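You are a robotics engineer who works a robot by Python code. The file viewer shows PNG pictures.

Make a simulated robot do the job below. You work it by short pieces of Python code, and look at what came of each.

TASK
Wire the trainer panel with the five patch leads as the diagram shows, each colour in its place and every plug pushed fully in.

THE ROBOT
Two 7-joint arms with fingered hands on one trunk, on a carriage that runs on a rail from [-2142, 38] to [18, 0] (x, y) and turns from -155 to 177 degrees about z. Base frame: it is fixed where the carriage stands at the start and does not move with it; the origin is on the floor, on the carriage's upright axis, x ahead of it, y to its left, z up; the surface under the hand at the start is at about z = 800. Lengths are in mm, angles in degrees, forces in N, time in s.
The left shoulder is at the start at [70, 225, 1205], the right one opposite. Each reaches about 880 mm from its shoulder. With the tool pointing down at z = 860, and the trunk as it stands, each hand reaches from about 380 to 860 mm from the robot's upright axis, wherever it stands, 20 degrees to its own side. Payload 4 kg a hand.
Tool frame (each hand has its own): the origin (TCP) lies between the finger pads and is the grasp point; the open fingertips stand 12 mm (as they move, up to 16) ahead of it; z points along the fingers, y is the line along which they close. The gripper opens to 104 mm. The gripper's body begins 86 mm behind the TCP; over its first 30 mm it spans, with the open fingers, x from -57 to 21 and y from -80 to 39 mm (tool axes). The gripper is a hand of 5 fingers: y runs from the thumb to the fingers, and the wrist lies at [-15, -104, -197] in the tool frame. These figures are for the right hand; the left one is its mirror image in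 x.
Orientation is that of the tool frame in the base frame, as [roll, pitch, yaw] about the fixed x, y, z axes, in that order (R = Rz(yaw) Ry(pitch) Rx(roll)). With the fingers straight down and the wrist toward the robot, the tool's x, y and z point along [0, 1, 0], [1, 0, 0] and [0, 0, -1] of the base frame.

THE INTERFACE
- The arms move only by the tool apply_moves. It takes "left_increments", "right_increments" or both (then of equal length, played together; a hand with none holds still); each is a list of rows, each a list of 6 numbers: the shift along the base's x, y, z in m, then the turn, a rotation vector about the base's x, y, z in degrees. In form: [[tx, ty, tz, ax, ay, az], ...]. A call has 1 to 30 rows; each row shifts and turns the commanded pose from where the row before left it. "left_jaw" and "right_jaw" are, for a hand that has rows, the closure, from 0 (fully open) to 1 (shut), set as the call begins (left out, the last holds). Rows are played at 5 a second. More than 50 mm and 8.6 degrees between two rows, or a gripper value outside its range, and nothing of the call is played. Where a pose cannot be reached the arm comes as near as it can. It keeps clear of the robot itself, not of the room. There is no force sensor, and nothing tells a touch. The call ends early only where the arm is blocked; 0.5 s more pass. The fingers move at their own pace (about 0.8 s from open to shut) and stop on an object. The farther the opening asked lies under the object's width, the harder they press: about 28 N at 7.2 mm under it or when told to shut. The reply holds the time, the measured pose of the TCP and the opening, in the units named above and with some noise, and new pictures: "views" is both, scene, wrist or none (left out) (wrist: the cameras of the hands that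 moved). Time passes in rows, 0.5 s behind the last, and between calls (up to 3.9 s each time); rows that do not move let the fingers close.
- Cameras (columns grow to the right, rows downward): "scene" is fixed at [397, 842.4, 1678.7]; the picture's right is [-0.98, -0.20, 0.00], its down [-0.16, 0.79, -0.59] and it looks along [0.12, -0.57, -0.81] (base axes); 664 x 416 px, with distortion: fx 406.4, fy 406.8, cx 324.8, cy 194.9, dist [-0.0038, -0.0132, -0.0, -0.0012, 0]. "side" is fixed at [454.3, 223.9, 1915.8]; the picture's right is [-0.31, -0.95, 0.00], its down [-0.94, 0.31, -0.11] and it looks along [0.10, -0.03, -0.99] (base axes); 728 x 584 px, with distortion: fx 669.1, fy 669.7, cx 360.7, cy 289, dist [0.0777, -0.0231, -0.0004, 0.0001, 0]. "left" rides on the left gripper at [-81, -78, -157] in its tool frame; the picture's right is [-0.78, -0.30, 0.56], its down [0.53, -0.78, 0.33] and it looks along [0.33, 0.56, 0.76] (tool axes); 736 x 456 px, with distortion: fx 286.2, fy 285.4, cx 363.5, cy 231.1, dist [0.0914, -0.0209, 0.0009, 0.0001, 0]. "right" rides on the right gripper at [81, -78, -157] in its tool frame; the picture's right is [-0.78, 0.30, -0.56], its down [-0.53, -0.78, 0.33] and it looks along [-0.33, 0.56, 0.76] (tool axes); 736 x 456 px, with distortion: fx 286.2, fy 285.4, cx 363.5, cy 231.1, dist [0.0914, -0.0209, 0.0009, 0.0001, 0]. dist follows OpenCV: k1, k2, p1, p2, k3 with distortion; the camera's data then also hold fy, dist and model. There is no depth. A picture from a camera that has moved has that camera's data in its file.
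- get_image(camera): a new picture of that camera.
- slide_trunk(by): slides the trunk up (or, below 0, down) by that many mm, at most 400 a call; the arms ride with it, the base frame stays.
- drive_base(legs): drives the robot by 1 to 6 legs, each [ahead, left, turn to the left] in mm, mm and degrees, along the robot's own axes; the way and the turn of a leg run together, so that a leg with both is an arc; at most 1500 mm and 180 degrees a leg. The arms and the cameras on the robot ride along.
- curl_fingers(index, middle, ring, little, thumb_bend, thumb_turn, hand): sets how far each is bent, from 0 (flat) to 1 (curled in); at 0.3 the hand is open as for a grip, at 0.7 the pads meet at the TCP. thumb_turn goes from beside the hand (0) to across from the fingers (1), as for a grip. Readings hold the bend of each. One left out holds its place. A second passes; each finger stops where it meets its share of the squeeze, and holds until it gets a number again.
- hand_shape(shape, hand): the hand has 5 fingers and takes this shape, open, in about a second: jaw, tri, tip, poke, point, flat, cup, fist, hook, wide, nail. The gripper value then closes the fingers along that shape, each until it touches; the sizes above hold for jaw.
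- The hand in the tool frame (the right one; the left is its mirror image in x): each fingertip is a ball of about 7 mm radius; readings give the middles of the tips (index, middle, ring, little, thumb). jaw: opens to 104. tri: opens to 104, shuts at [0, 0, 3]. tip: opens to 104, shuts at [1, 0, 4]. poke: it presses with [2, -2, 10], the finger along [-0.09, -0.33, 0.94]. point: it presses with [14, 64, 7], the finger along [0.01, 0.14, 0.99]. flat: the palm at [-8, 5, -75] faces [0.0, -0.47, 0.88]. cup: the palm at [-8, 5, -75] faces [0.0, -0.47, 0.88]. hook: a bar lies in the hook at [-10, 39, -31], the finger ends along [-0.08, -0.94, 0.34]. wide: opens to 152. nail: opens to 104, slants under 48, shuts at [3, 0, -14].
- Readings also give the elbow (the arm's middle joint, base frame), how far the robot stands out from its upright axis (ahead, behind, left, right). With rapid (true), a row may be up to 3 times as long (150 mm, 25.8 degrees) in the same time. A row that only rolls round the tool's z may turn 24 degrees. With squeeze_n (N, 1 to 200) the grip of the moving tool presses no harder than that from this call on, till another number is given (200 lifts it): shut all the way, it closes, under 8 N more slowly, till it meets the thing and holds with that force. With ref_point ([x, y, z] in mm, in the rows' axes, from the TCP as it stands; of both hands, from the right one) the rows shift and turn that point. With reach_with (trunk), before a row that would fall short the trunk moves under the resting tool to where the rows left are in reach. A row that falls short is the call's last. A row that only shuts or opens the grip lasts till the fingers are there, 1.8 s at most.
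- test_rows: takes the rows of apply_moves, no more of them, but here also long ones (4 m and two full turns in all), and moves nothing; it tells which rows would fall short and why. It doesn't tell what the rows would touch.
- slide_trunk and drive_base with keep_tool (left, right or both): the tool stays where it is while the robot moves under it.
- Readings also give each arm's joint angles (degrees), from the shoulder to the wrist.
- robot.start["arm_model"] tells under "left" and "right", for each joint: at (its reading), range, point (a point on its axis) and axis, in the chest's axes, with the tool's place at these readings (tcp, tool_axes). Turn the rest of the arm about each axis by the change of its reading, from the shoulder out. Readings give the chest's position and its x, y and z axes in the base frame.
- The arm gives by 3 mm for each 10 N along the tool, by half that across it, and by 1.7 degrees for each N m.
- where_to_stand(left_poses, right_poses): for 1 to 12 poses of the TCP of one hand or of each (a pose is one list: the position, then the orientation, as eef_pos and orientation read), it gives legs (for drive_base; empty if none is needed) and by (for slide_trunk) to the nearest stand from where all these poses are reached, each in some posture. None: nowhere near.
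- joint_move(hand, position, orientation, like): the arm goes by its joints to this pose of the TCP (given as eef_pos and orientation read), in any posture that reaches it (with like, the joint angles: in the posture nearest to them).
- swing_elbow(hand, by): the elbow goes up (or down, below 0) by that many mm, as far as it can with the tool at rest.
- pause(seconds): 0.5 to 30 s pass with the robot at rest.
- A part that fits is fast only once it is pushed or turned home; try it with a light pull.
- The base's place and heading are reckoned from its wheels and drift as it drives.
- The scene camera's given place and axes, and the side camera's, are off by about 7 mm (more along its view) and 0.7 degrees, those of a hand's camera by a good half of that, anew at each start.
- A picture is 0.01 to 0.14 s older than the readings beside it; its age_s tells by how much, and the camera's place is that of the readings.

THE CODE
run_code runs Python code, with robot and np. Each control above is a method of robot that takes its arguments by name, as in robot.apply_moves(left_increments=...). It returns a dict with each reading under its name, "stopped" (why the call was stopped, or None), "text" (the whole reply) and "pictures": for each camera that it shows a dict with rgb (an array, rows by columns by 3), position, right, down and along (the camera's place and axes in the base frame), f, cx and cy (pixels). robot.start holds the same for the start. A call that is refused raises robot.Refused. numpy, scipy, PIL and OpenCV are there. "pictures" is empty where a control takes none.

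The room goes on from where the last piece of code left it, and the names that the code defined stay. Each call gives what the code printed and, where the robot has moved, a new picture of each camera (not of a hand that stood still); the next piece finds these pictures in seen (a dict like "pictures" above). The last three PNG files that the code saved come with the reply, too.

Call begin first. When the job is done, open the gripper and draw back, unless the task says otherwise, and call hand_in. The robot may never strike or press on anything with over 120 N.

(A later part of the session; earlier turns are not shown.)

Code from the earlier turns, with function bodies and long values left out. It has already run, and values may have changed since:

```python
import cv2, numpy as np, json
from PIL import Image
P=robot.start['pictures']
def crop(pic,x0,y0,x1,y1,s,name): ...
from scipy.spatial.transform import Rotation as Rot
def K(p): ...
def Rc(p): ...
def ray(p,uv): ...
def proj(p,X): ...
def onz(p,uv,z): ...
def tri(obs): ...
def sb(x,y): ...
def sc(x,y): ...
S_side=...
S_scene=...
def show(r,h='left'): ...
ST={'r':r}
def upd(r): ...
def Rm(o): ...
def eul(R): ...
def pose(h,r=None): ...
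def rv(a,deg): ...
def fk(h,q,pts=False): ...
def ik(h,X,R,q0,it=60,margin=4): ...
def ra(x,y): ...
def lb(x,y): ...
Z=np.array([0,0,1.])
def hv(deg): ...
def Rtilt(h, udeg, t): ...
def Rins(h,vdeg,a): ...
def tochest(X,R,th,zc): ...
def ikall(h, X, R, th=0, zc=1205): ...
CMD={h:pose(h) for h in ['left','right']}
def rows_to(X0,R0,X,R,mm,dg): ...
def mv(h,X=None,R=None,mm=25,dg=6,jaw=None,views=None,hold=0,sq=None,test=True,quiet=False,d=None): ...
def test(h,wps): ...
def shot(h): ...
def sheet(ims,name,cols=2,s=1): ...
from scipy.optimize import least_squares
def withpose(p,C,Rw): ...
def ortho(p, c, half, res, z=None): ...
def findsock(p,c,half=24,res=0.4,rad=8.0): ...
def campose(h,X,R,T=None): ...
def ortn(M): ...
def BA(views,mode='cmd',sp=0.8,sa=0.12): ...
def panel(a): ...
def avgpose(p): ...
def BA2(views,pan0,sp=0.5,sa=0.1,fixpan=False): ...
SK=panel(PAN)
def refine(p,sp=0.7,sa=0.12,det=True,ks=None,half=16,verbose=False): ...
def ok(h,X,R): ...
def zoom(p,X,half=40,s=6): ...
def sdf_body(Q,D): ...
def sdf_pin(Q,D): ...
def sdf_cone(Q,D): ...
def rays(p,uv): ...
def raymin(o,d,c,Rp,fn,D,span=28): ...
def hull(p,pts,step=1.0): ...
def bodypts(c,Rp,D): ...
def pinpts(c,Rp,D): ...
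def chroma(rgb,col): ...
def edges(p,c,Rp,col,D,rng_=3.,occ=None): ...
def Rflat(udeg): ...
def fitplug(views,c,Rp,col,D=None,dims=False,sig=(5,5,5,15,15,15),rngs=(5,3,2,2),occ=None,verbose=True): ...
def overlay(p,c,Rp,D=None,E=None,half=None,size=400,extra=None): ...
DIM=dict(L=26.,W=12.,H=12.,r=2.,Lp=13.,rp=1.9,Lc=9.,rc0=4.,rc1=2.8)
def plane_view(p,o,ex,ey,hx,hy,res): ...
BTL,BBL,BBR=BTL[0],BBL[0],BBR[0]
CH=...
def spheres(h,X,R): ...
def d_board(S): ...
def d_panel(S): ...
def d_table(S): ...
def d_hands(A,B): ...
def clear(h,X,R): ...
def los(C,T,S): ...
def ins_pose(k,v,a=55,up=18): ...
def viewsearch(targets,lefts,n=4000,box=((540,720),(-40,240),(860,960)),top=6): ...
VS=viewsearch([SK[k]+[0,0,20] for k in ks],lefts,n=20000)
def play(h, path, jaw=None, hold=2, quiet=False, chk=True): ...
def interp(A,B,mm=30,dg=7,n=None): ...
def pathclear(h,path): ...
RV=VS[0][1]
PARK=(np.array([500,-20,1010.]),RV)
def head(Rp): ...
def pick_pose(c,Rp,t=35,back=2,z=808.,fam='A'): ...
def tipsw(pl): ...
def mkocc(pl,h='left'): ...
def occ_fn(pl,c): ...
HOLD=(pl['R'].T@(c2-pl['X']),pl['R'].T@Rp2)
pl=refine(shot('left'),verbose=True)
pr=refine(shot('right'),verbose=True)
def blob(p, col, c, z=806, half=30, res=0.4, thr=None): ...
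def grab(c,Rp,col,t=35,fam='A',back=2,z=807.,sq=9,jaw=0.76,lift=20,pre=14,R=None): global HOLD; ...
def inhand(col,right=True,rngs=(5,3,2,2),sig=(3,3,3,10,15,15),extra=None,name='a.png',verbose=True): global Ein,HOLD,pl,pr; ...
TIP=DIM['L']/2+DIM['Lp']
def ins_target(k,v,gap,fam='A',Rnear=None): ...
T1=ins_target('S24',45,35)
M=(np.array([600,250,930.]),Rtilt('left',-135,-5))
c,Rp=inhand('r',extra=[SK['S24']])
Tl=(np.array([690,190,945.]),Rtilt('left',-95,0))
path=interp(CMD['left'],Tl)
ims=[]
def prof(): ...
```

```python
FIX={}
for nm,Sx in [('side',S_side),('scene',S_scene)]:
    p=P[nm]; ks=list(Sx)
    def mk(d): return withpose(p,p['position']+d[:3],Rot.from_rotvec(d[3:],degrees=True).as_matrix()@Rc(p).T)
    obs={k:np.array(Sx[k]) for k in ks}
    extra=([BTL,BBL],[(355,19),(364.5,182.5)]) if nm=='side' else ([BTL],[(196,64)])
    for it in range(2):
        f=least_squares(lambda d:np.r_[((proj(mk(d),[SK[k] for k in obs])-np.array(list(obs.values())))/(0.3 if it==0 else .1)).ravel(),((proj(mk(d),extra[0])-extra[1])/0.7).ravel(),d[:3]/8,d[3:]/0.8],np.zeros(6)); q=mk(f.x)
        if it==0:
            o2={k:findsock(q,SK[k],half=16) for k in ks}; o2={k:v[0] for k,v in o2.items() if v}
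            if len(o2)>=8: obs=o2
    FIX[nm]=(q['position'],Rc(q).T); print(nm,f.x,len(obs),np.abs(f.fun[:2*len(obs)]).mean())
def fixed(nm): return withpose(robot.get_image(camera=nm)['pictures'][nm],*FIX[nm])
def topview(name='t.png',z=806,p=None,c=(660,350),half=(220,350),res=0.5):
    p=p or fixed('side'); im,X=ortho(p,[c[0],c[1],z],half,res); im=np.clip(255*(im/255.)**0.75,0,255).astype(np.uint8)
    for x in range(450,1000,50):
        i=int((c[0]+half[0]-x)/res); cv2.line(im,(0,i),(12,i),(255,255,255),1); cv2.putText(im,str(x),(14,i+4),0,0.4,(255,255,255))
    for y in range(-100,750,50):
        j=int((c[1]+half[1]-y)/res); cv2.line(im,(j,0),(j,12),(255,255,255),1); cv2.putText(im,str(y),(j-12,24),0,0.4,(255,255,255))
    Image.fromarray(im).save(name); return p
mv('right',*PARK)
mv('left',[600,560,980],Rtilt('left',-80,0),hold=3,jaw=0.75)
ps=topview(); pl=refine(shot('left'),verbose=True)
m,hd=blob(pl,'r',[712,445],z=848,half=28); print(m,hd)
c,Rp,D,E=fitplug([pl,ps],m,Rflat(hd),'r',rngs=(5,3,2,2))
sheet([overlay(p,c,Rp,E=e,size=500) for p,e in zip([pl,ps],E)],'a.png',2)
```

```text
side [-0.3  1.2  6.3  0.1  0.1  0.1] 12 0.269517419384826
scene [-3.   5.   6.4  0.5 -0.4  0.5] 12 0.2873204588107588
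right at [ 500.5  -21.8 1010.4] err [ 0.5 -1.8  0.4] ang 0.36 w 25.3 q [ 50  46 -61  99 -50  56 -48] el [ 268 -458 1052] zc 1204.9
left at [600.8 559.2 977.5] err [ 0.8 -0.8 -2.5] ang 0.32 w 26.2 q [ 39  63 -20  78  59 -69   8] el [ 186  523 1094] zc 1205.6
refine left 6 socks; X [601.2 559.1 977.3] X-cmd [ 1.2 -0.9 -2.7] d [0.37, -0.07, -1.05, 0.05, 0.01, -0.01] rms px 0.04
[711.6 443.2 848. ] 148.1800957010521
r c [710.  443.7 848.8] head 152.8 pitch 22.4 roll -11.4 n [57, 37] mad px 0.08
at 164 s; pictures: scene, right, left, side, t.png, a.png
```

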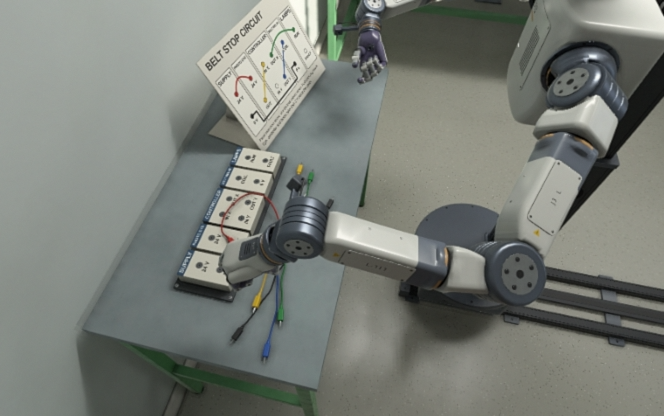

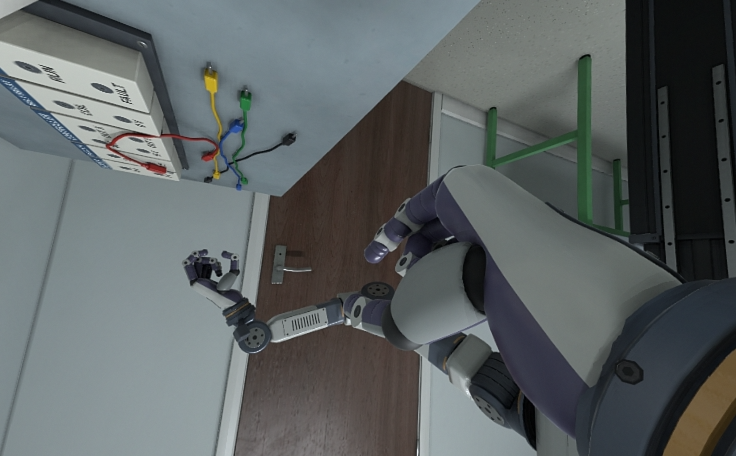

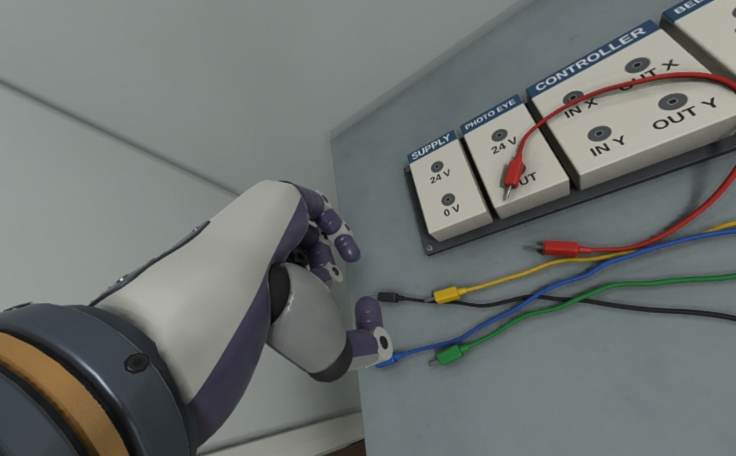

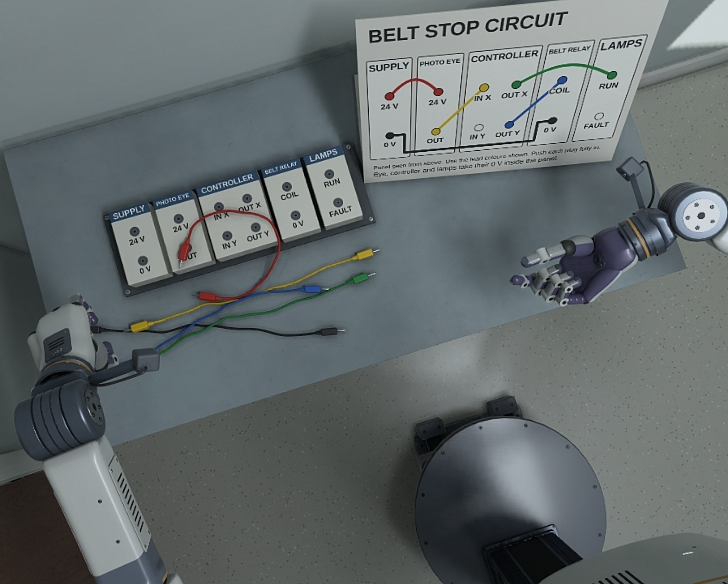

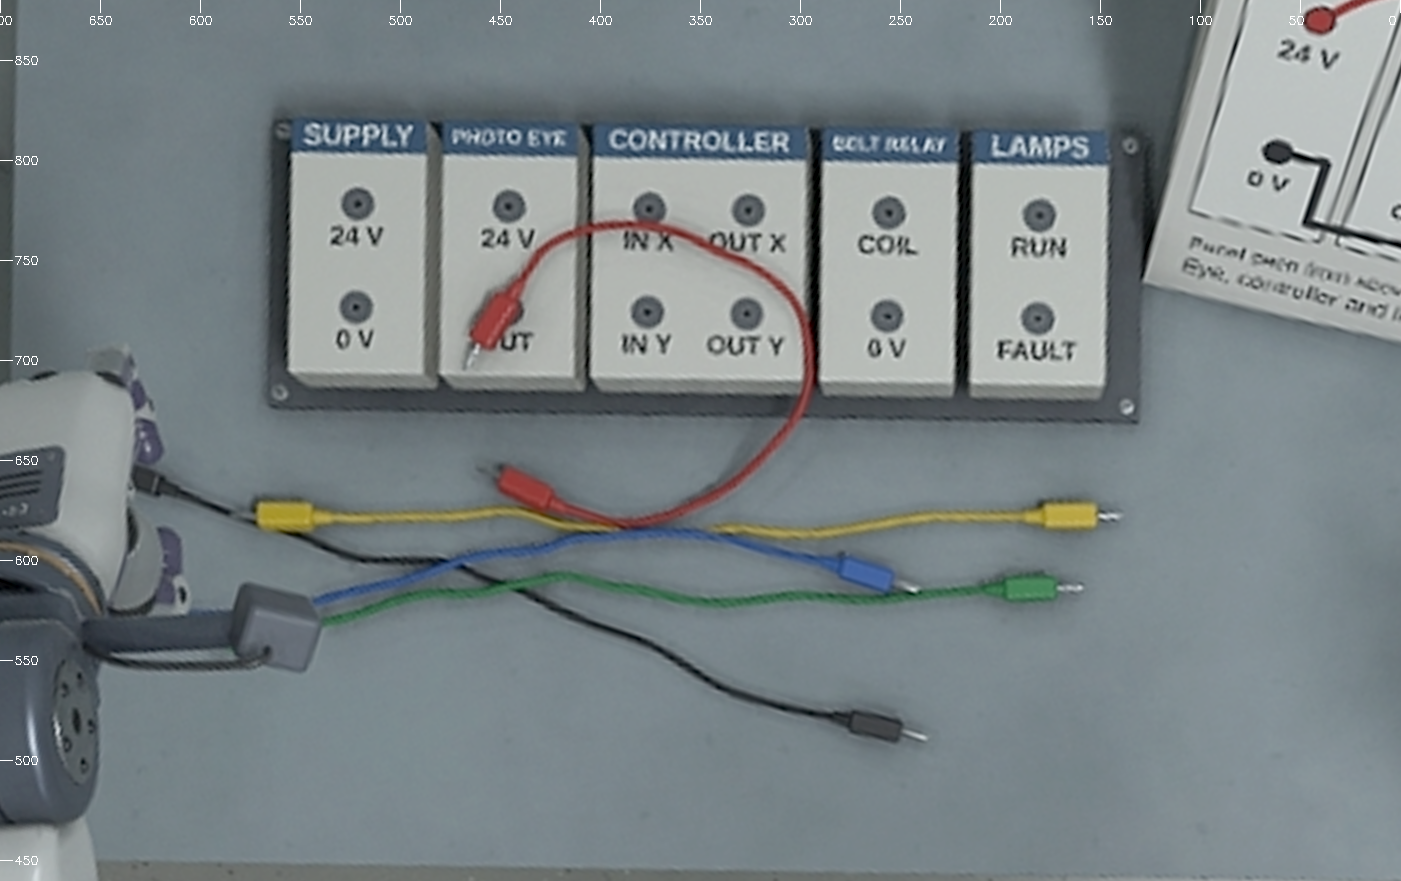

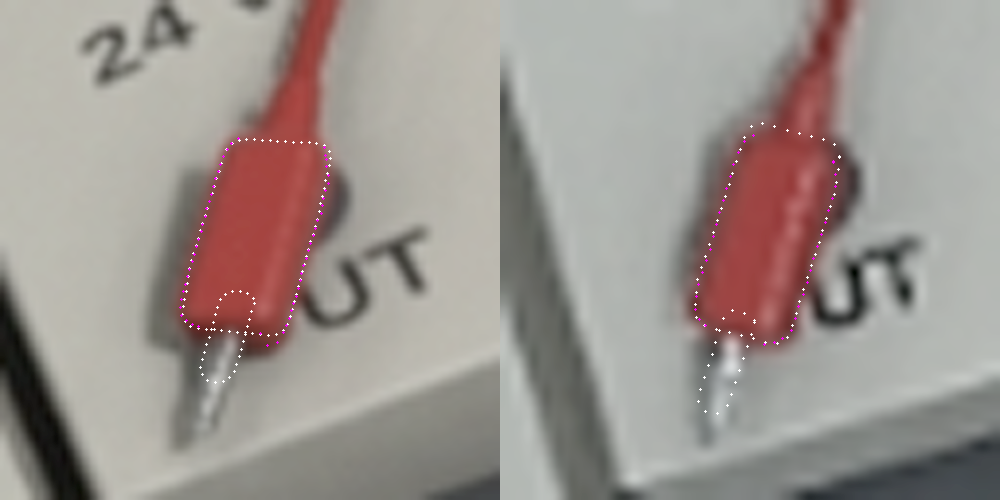

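```python
FLAT=(6,6,0.4,20,1.0,20)
c,Rp,D,E=fitplug([pl,ps],[711,443,847.7],Rflat(150),'r',rngs=(5,3,2,2),sig=FLAT)
GN=np.array([-2.3,-0.3,-14.])
CHN=[[(-3,14,-13.5,7),(-3,33,-16,8),(-4,46,-36,9),(-8,28,-75,12)],[(-2,-14,-15,7.6),(-3,-35,-20,9),(-5,-40,-52,12),(-5,-25,-90,17)]]
def chain(CH_):
    o=[]
    for ch in CH_:
        for a,b in zip(ch[:-1],ch[1:]):
            a,b=np.array(a,float),np.array(b,float); n=int(np.linalg.norm(a[:3]-b[:3])/(0.6*min(a[3],b[3])))+2
            o+=list(a+(b-a)*np.linspace(0,1,n)[:,None])
    return np.array(o)
CH[0]=[(0,13,4.3,6.7),(-1,24,-8,7.5),(-2,33,-32,8.5),(-8,28,-75,12)]; CH[1]=[(0,-13.5,3.3,7.6),(-3,-22,-15,8.5),(-5,-32,-50,12),(-5,-25,-90,17)]
FING={'tip':chain(CH[:2]),'nail':chain(CHN)}; REST=chain(CH[2:]); TIPS0={'tip':(CH[0][0][:3],CH[1][0][:3]),'nail':(CHN[0][0][:3],CHN[1][0][:3])}
def spheres(h,X,R):
    S=np.vstack([FING.get(ST['r'][h+'_shape'],FING['tip']),REST])
    if h=='right': S[:,0]*=-1
    return np.c_[np.array(X,float)+S[:,:3]@R.T,S[:,3]]
def occ_fn(pl,c):
    sh='nail' if pl['tips'][0][2]<-6 else 'tip'; Sl=FING[sh].copy(); tp=pl['tips']
    isidx=Sl[:,1]>0; w=np.clip((Sl[:,2]+75)/(75+TIPS0[sh][0][2]),0,1)[:,None]
    Sl[:,:3]+=np.where(isidx[:,None],tp[0]-TIPS0[sh][0],tp[4]-TIPS0[sh][1])*w
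    S=np.c_[pl['X']+Sl[:,:3]@pl['R'].T,Sl[:,3]+1.2]
    def f(p,d):
        o=p['position']; v=S[:,:3]-o; t=d@v.T; dist=np.sqrt(np.maximum((v**2).sum(1)-t**2,0))
        return ((dist<S[:,3])&(t<np.linalg.norm(c-o)+6)).any(1)
    return f
def grab2(c,Rp,R,g,zg,back=1,sq=9,jaw=0.76,lift=20,pre=14):
    global HOLD
    gp=np.array(c)-back*hv(head(Rp)); gp[2]=zg; X=gp-R@g
    play('left',interp(CMD['left'],(X+[0,0,pre],R),mm=15,dg=6),jaw=jaw,hold=3,quiet=True)
    pl=refine(shot('left')); e=pl['X']-CMD['left'][0]; print('pose error',e,'socks',len(pl['obs']))
    r=mv('left',X-e,R,mm=5,hold=2,quiet=True); print('down  ',r['left_width'],r['left_fingertips'][0],r['left_fingertips'][4])
    p0=refine(shot('left')); print('  z short by',round(p0['X'][2]-X[2],1))
    r=mv('left',jaw=1.0,sq=sq,hold=8,quiet=True); print('closed',r['left_width'],r['left_fingertips'][0],r['left_fingertips'][4])
    r=mv('left',d=[0,0,lift],mm=6,hold=3,quiet=True); print('lifted',r['left_width'],r['left_fingertips'][0],r['left_fingertips'][4])
    HOLD=(R.T@(c-X),R.T@Rp)
R=Rtilt('left',head(Rp)+180,0)
play('left',interp(CMD['left'],(c+[0,0,60],R)),hold=1)
grab2(c,Rp,R,GN,841.7+8.0,sq=12)
path=interp(CMD['right'],(VS[0][0]+[-30,-100,-20],RV)); print(pathclear('right',path)); play('right',path,hold=3)
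c,Rp=inhand('r')
```

```text
r c [710.3 443.9 847.9] head 147.1 pitch 0.7 roll -10.8 n [58, 36] mad px 0.05 
left at [712.2 441.2 903. ] err [ 1.9 -2.7 -4.9] ang 0.14 w 26.2 q [ 56  31 -35  57  13 -84  63] zc 1205.6
pose error [ 1.4 -2.5 -2.1] socks 5
down   25.5 [-2.2, 19.8, -14.3] [-2.0, -21.0, -15.0]
  z short by -0.0
closed 6.7 [-4.7, 8.2, -13.5] [-3.7, -12.5, -15.5]
lifted 6.4 [-4.7, 8.2, -13.5] [-3.7, -12.5, -15.5]
{'table': 74, 'panel': 134, 'board': 88, 'other': 175}
right at [548.9 167.8 933.2] err [ 0.2 -3.1 -0.3] ang 0.36 w 25.3 q [ 53  14 -70  71 -58  48 -51] zc 1205.3
r c [709.6 444.2 868.1] head 145.7 pitch -5.1 roll -0.1 n [34, 17] mad px 0.15 
 socks [5, 5] in tool [  0.3  -0.8 -11.7] [0.996, 0.024, 0.091] tips in plug [[-5.0, -9.1, 1.4], [-4.6, 11.6, 3.4]] w 6.4
at 176 s; pictures: scene, right, left, side, a.png
```

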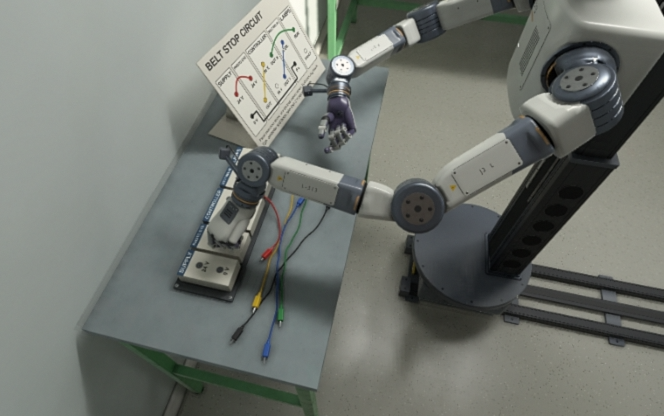

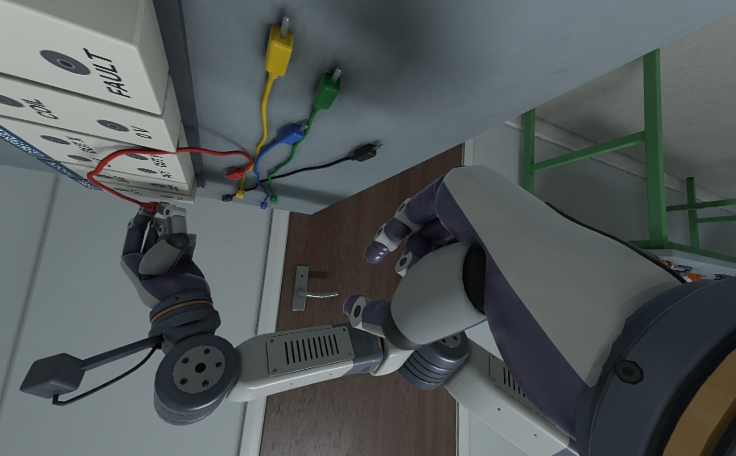

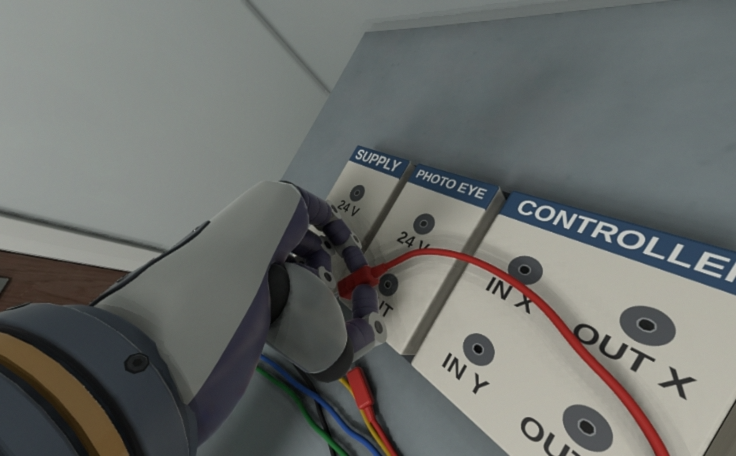

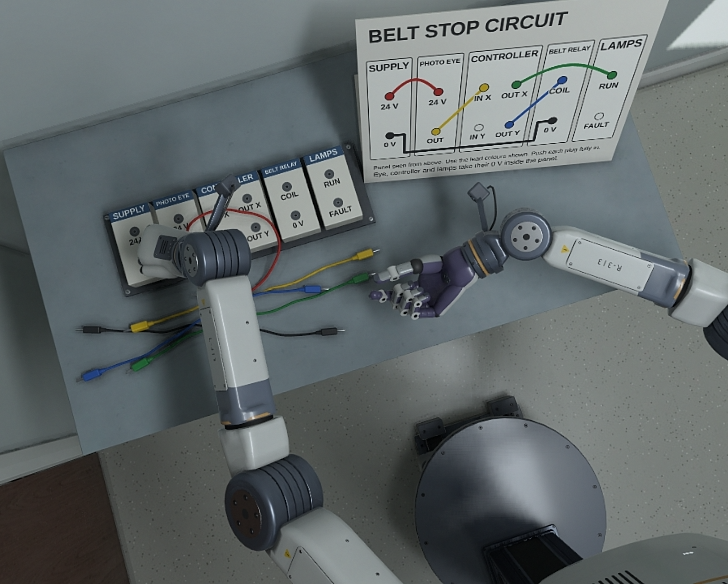

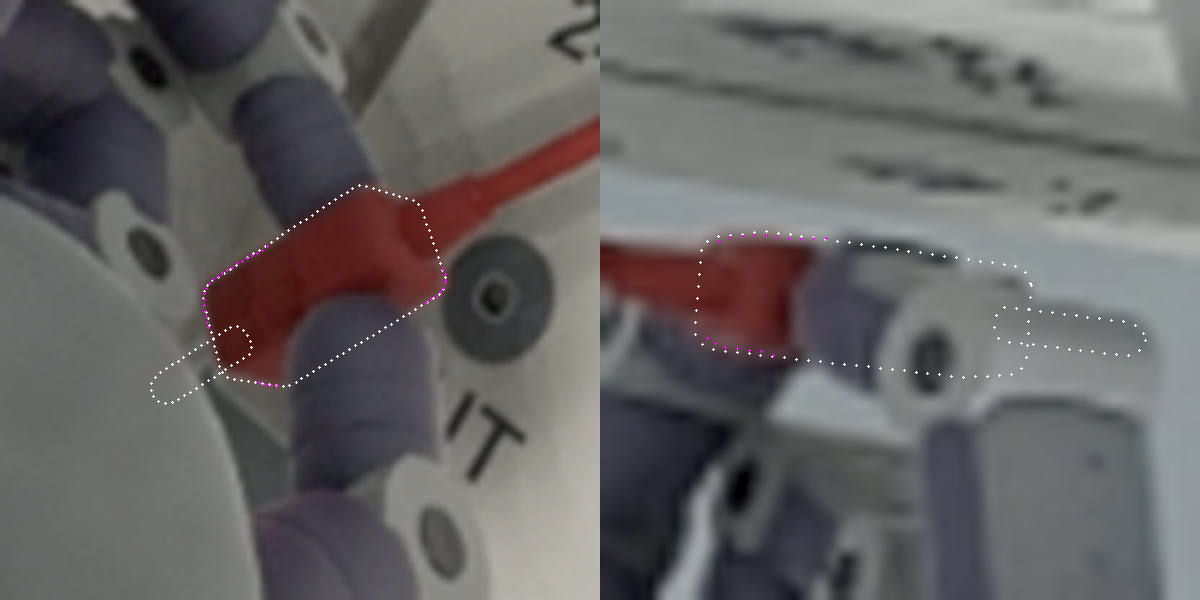

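```python
mv('right',VS[0][0]+[-70,-200,0],RV)
def gpos(): 
    t=np.array(ST['r']['left_fingertips']); return (t[0]+t[4])/2
GN=np.array([-3.5,-1.5,-14.3])
def at(g,R): return (np.array(g,float)-R@GN,R)
R0=Rtilt('left',-85,0)
play('left',interp(CMD['left'],at([742,505,872],R0),mm=10,dg=5),hold=2); print(gpos())
pl=refine(shot('left'),verbose=True); e=pl['X']-CMD['left'][0]
mv('left',*at(np.array([742,505,851.5])-e,R0),mm=5,hold=2)
ims=[]
def peek(half=50):
    p=shot('left'); ims.append(np.clip(255*(p['rgb'][280-half:280+half,362-half:362+half]/255.)**.7,0,255).astype(np.uint8)); print(ST['r']['left_width'],p['tips'][[0,4]].tolist())
peek()
for t in [15,30,50]:
    T_=at(np.array([742,505,851.5])-e,Rtilt('left',-85,-t))
    path=[at(np.array([742,505,851.5])-e,Rtilt('left',-85,-tt)) for tt in np.arange(t-(20 if t==50 else 15)+5,t+1,5)]
    print(clear('left',*T_)); play('left',path,hold=2); peek()
sheet(ims,'a.png',4,4)
```

```text
right at [508.7  70.8 951.9] err [-0.  -0.1 -1.6] ang 0.36 w 25.3 q [ 49  32 -67  90 -57  49 -48] el [ 303 -389 1013] zc 1205.3
left at [744.7 505.6 856.9] err [ 1.5 -3.  -0.8] ang 0.3 w 6.2 q [ 64  32 -29  23  51 -50 -19] zc 1205.3
[ -3.1  -2.4 -14.2]
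refine left 4 socks; X [745.1 506.1 857.1] X-cmd [ 1.9 -2.5 -0.6] d [0.64, -0.55, -0.53, 0.01, -0.02, 0.01] rms px 0.04
left at [744.1 508.  836.8] err [ 2.8 -3.1 -1. ] ang 0.33 w 6.2 q [ 67  29 -28  14  53 -46 -25] el [ 354  382 1101] zc 1205.3
6.2 [[-4.0, 8.9, -12.9], [-2.2, -13.7, -15.5]]
{'table': 44, 'panel': 2, 'board': 280, 'other': 325}
left at [741.9 513.9 838.1] err [ 0.9 -0.8 -1.1] ang 0.32 w 6.3 q [ 59  33 -38  33  36 -47  -5] zc 1205.3
6.3 [[-3.0, 8.7, -13.8], [-1.5, -13.4, -15.1]]
{'table': 45, 'panel': 3, 'board': 243, 'other': 300}
left at [741.2 515.4 839.4] err [ 0.5 -2.3 -2.1] ang 0.47 w 6.8 q [ 59  33 -48  39  21 -49   8] zc 1204.7
6.8 [[-3.1, 10.0, -14.2], [-2.0, -13.6, -14.4]]
{'table': 45, 'panel': 3, 'board': 206, 'other': 264}
left at [742.6 518.5 845.1] err [ 2.1 -2.3 -0.5] ang 0.28 w 6.7 q [ 59  29 -56  38   0 -54  18] zc 1204.6
6.7 [[-5.5, 8.3, -13.5], [-2.0, -13.6, -14.4]]
at 186 s; pictures: scene, right, left, side, a.png
```

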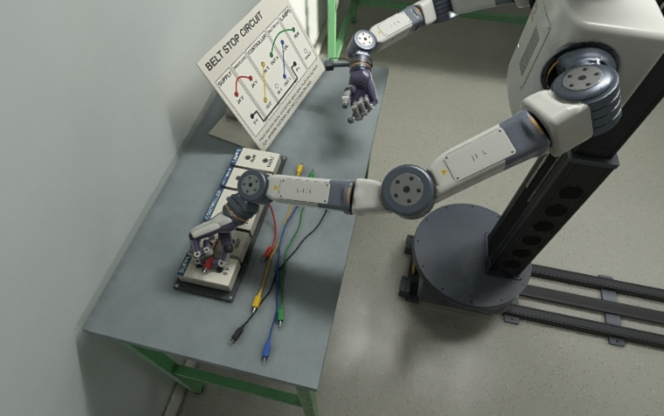

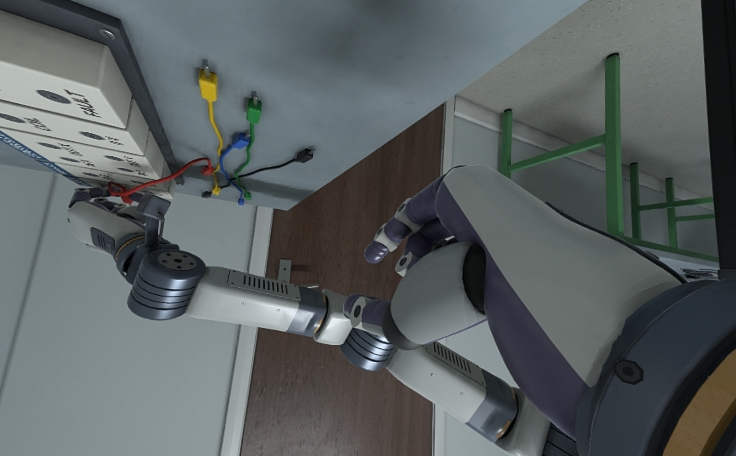

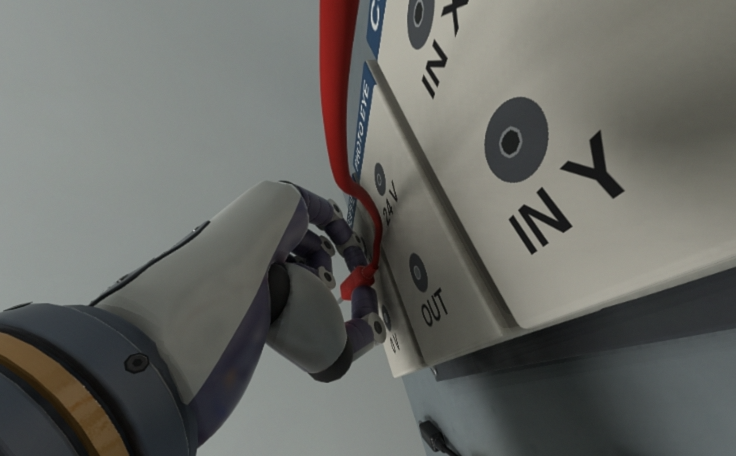

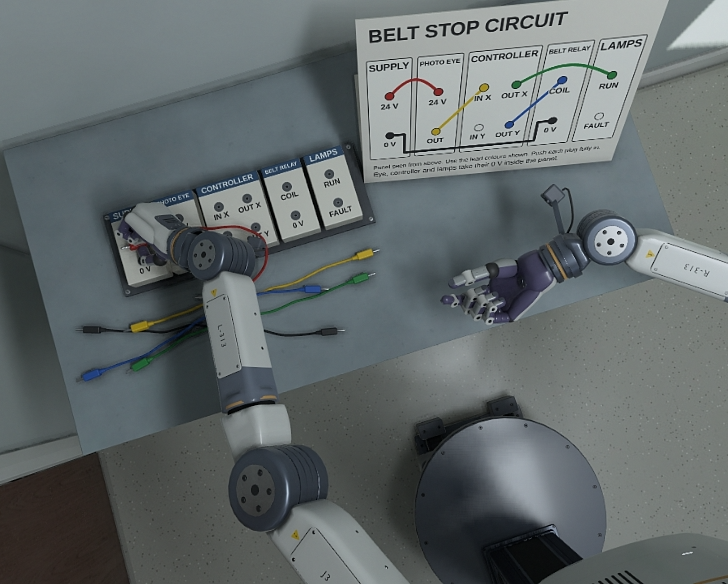

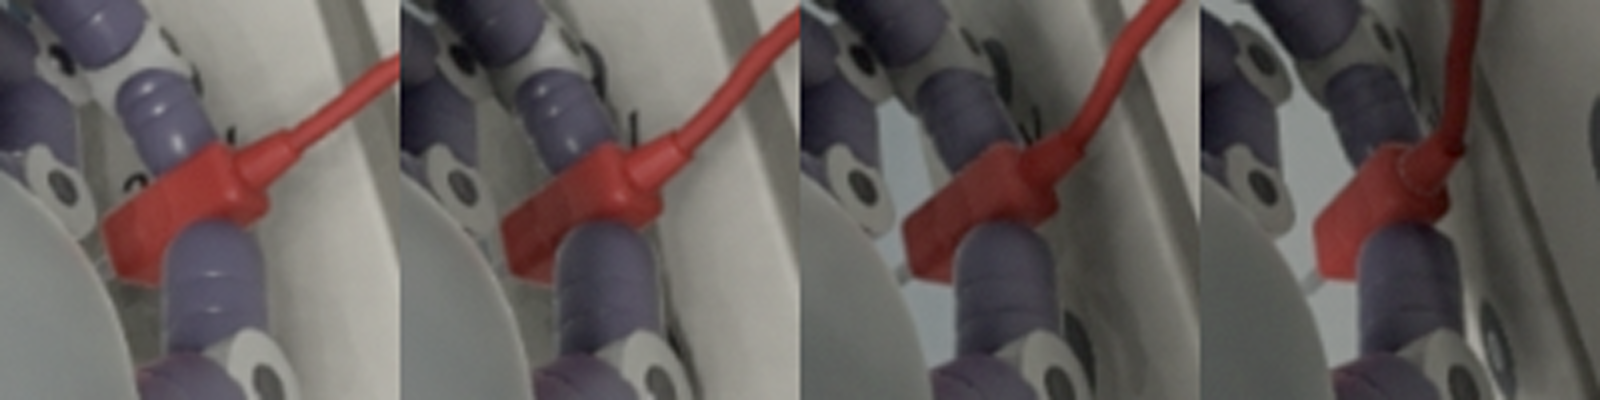

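```python
ims=[]
mv('left',jaw=1.0,sq=4,hold=5,quiet=True); peek()
mv('left',d=[0,0,-1.5],hold=4,quiet=True); peek()
mv('left',jaw=1.0,sq=2,hold=5,quiet=True); peek()
mv('left',jaw=1.0,sq=12,hold=6,quiet=True); peek()
sheet(ims,'a.png',4,4)
sc1=fixed('scene'); crop(sc1,180,220,250,290,10,'b.png')
```

```text
7.9 [[-4.4, 9.4, -13.7], [-2.6, -15.3, -15.9]]
7.9 [[-4.4, 9.4, -13.7], [-2.6, -15.3, -15.9]]
8.0 [[-3.0, 10.5, -13.9], [-2.6, -15.3, -15.9]]
6.1 [[-4.0, 8.5, -14.6], [-3.0, -13.5, -15.2]]
at 192 s; pictures: scene, side, a.png, b.png
```

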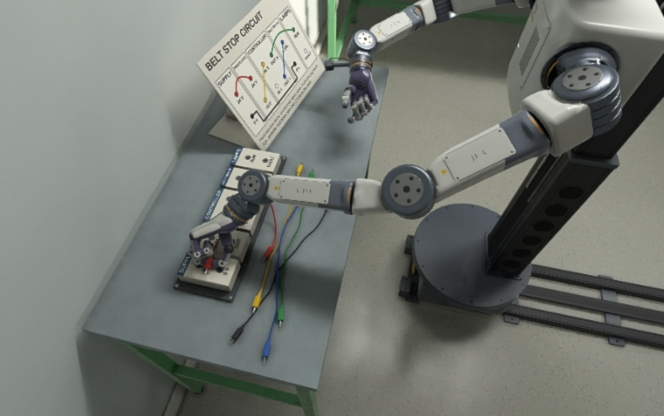

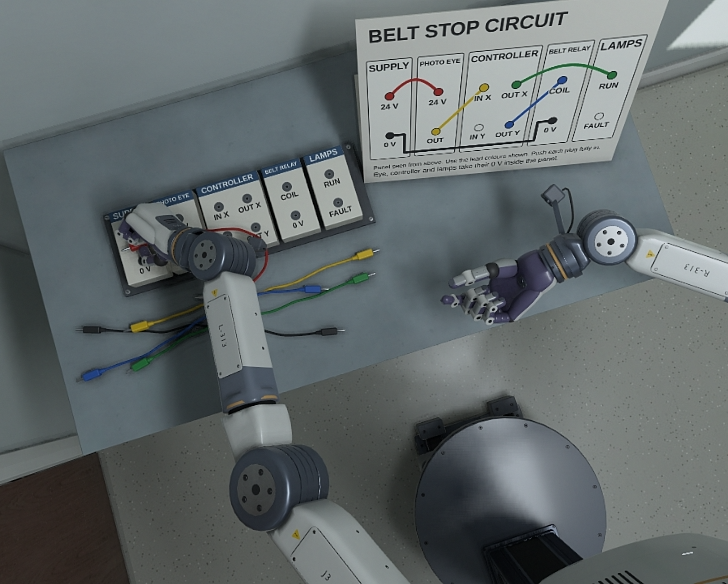

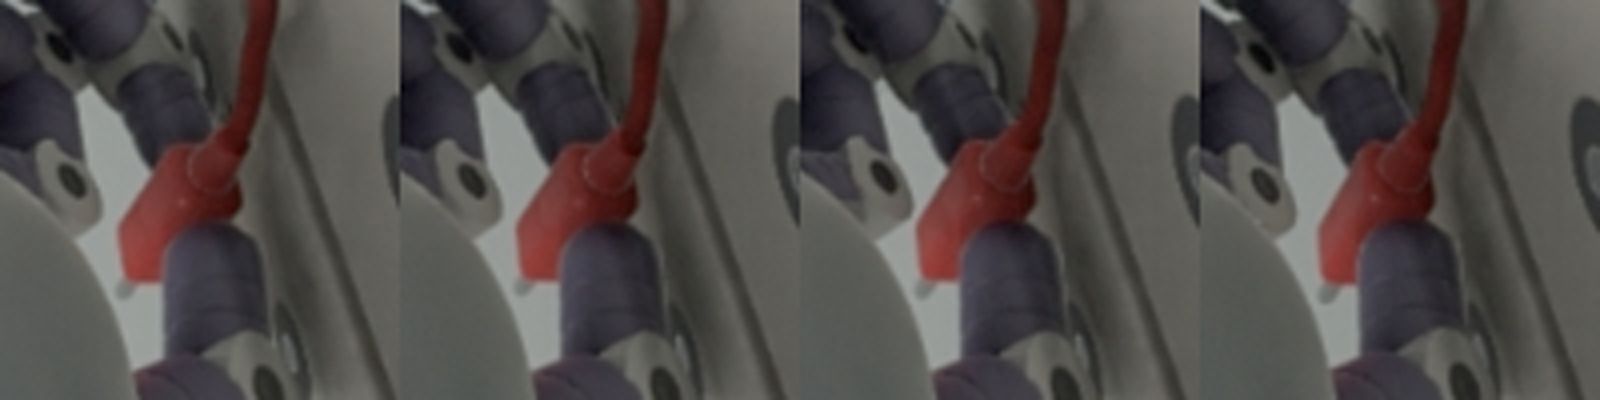

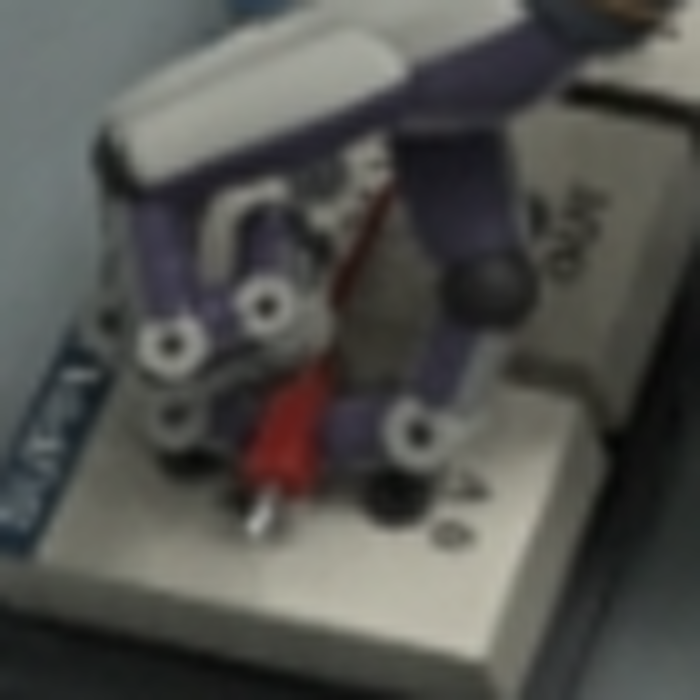

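```python
ims=[]
mv('left',jaw=0.80,hold=6,quiet=True); peek()
pl=refine(shot('left'),verbose=True); print(tipsw(pl))
sc1=fixed('scene'); crop(sc1,180,220,250,290,10,'b.png')
c,Rp,D,E=fitplug([pl,sc1],[741,510,847.7],Rflat(95),'r',rngs=(5,3,2,2),sig=(4,4,.4,20,1,10),occ=occ_fn(pl,np.array([741,510,847.7])))
sheet([ims[0]]+[overlay(p,c,Rp,E=e,size=500) for p,e in zip([pl,sc1],E)],'a.png',3)
```

```text
22.7 [[-1.8, 17.8, -14.4], [-2.5, -20.2, -14.8]]
refine left 2 socks; X [742.5 518.4 843. ] X-cmd [ 2.1 -2.3 -1.1] d [0.61, -0.44, -0.31, 0.07, -0.01, -0.04] rms px 0.03
[[761.3 507.8 850.8]
 [723.5 503.8 850.5]]
r c [740.5 509.6 848.6] head 119.7 pitch -1.4 roll 10.9 n [64, 26] mad px 0.17
at 194 s; pictures: scene, left, side, b.png, a.png
```

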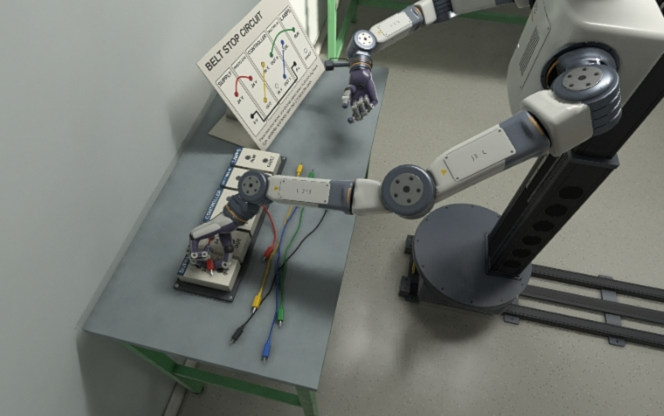

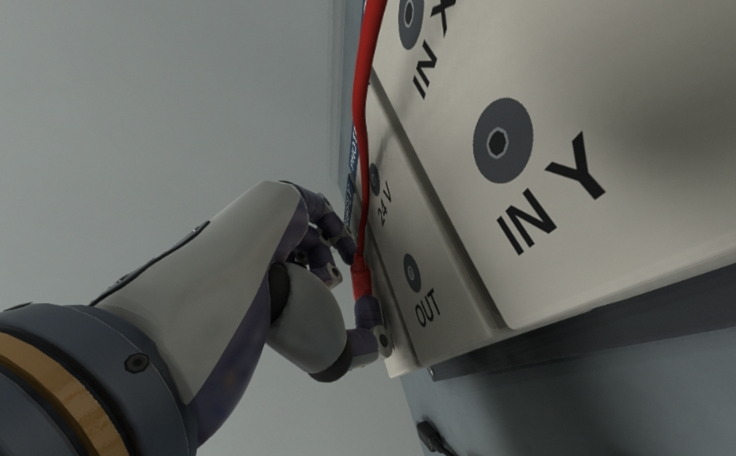

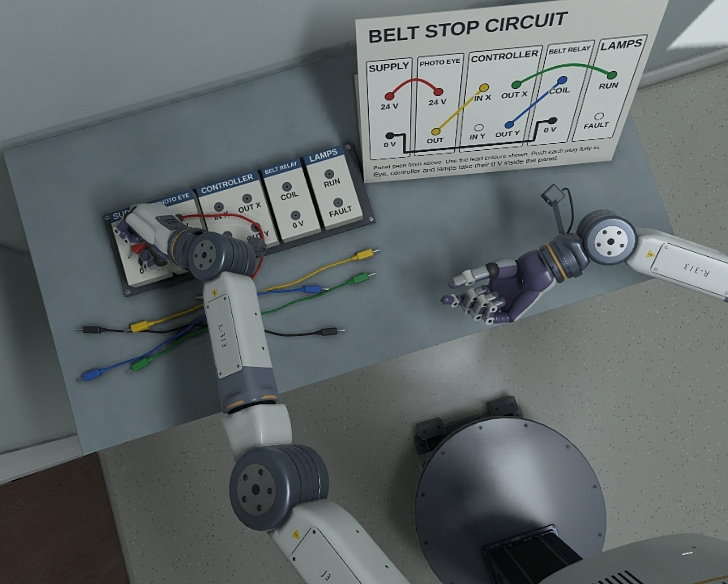

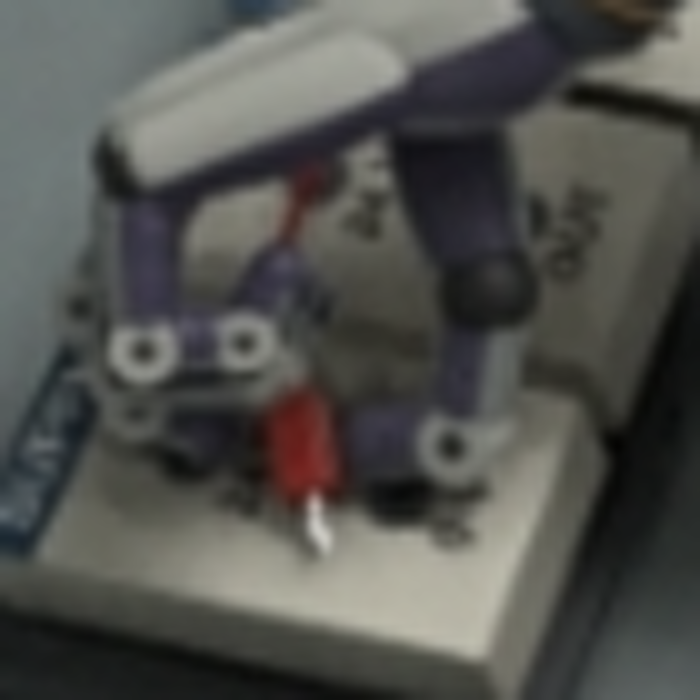

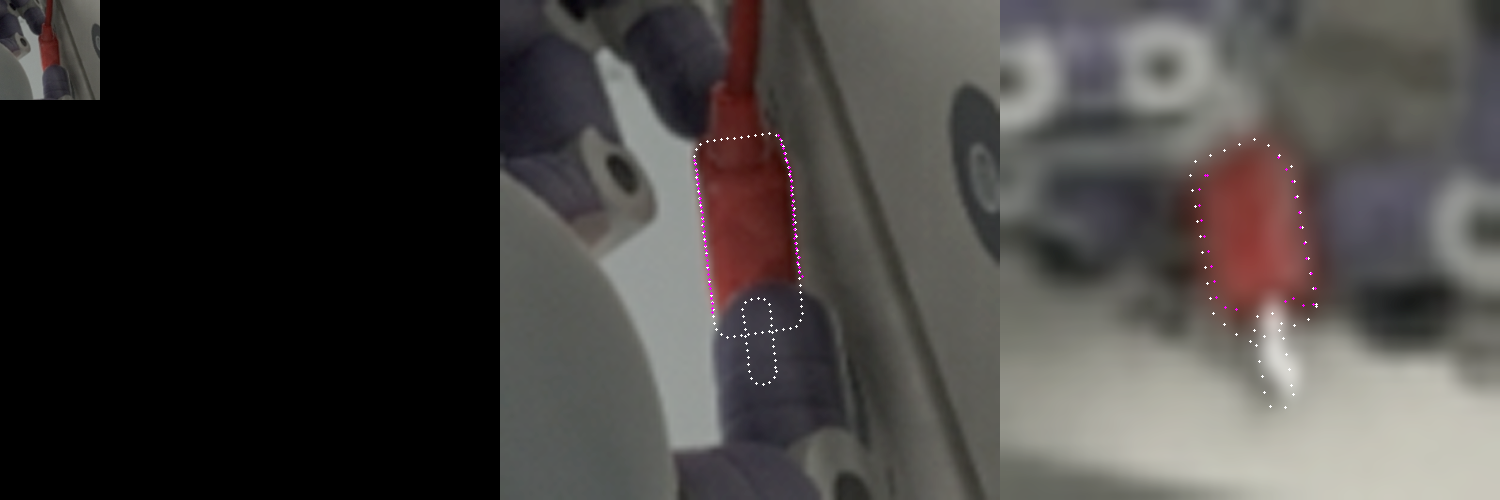

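```python
ims=[]
mv('left',jaw=1.0,sq=12,hold=7,quiet=True); peek()
mv('left',d=[0,0,15],mm=5,hold=2,quiet=True); peek()
Rl=CMD['left'][1]; HOLD=(Rl.T@(np.array([741,509.5,847.7])-pl['X']),Rl.T@Rflat(100))
A=CMD['left']; B=at([735,490,905],Rtilt('left',-60,0)); 
B=at([725,480,905],Rtilt('left',-60,-5)); C=at([740,480,905],Rtilt('left',-30,40))
print(pathclear('left',interp(A,B)+interp(B,C)))
play('left',interp(A,B,mm=10,dg=5),hold=1); peek()
play('left',interp(B,C,mm=10,dg=5),hold=2); peek()
sheet(ims,'b.png',4,4)
path=interp(CMD['right'],(VS[0][0]+[-10,-40,-20],RV)); print(pathclear('right',path)); play('right',path,hold=3)
c,Rp=inhand('r')
```

```text
8.3 [[-2.6, 11.0, -14.0], [-2.1, -13.7, -16.0]]
8.3 [[-2.6, 11.0, -14.0], [-2.1, -13.7, -16.0]]
{'table': 64, 'panel': 22, 'board': 212, 'other': 272}
left at [724.3 483.  889.3] err [ 0.4 -1.8 -1.8] ang 0.47 w 7.3 q [ 57  36 -36  52  25 -67  32] zc 1204.0
7.3 [[-4.2, 9.1, -13.6], [-2.7, -13.1, -15.2]]
left at [747.4 475.5 890.3] err [ 1.  -2.5 -1.5] ang 0.43 w 7.3 q [ 38  36 -15  64  21 -49  75] zc 1204.0
7.3 [[-4.2, 9.1, -13.6], [-2.7, -13.1, -15.2]]
{'table': 74, 'panel': 105, 'board': 86, 'other': 177}
right at [568.4 228.  934.3] err [-0.3 -2.9  0.8] ang 0.36 w 25.3 q [ 56   3 -70  58 -58  49 -54] zc 1205.5
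r c [742.9 478.  898.2] head -108.8 pitch -87.0 roll 2.9 n [23, 40] mad px 0.15 
 socks [3, 7] in tool [-0.8 -0.3 -8.8] [0.63, -0.056, 0.774] tips in plug [[-6.4, -9.0, 0.6], [-5.5, 13.2, 2.1]] w 7.4
at 206 s; pictures: scene, right, left, side, b.png, a.png
```

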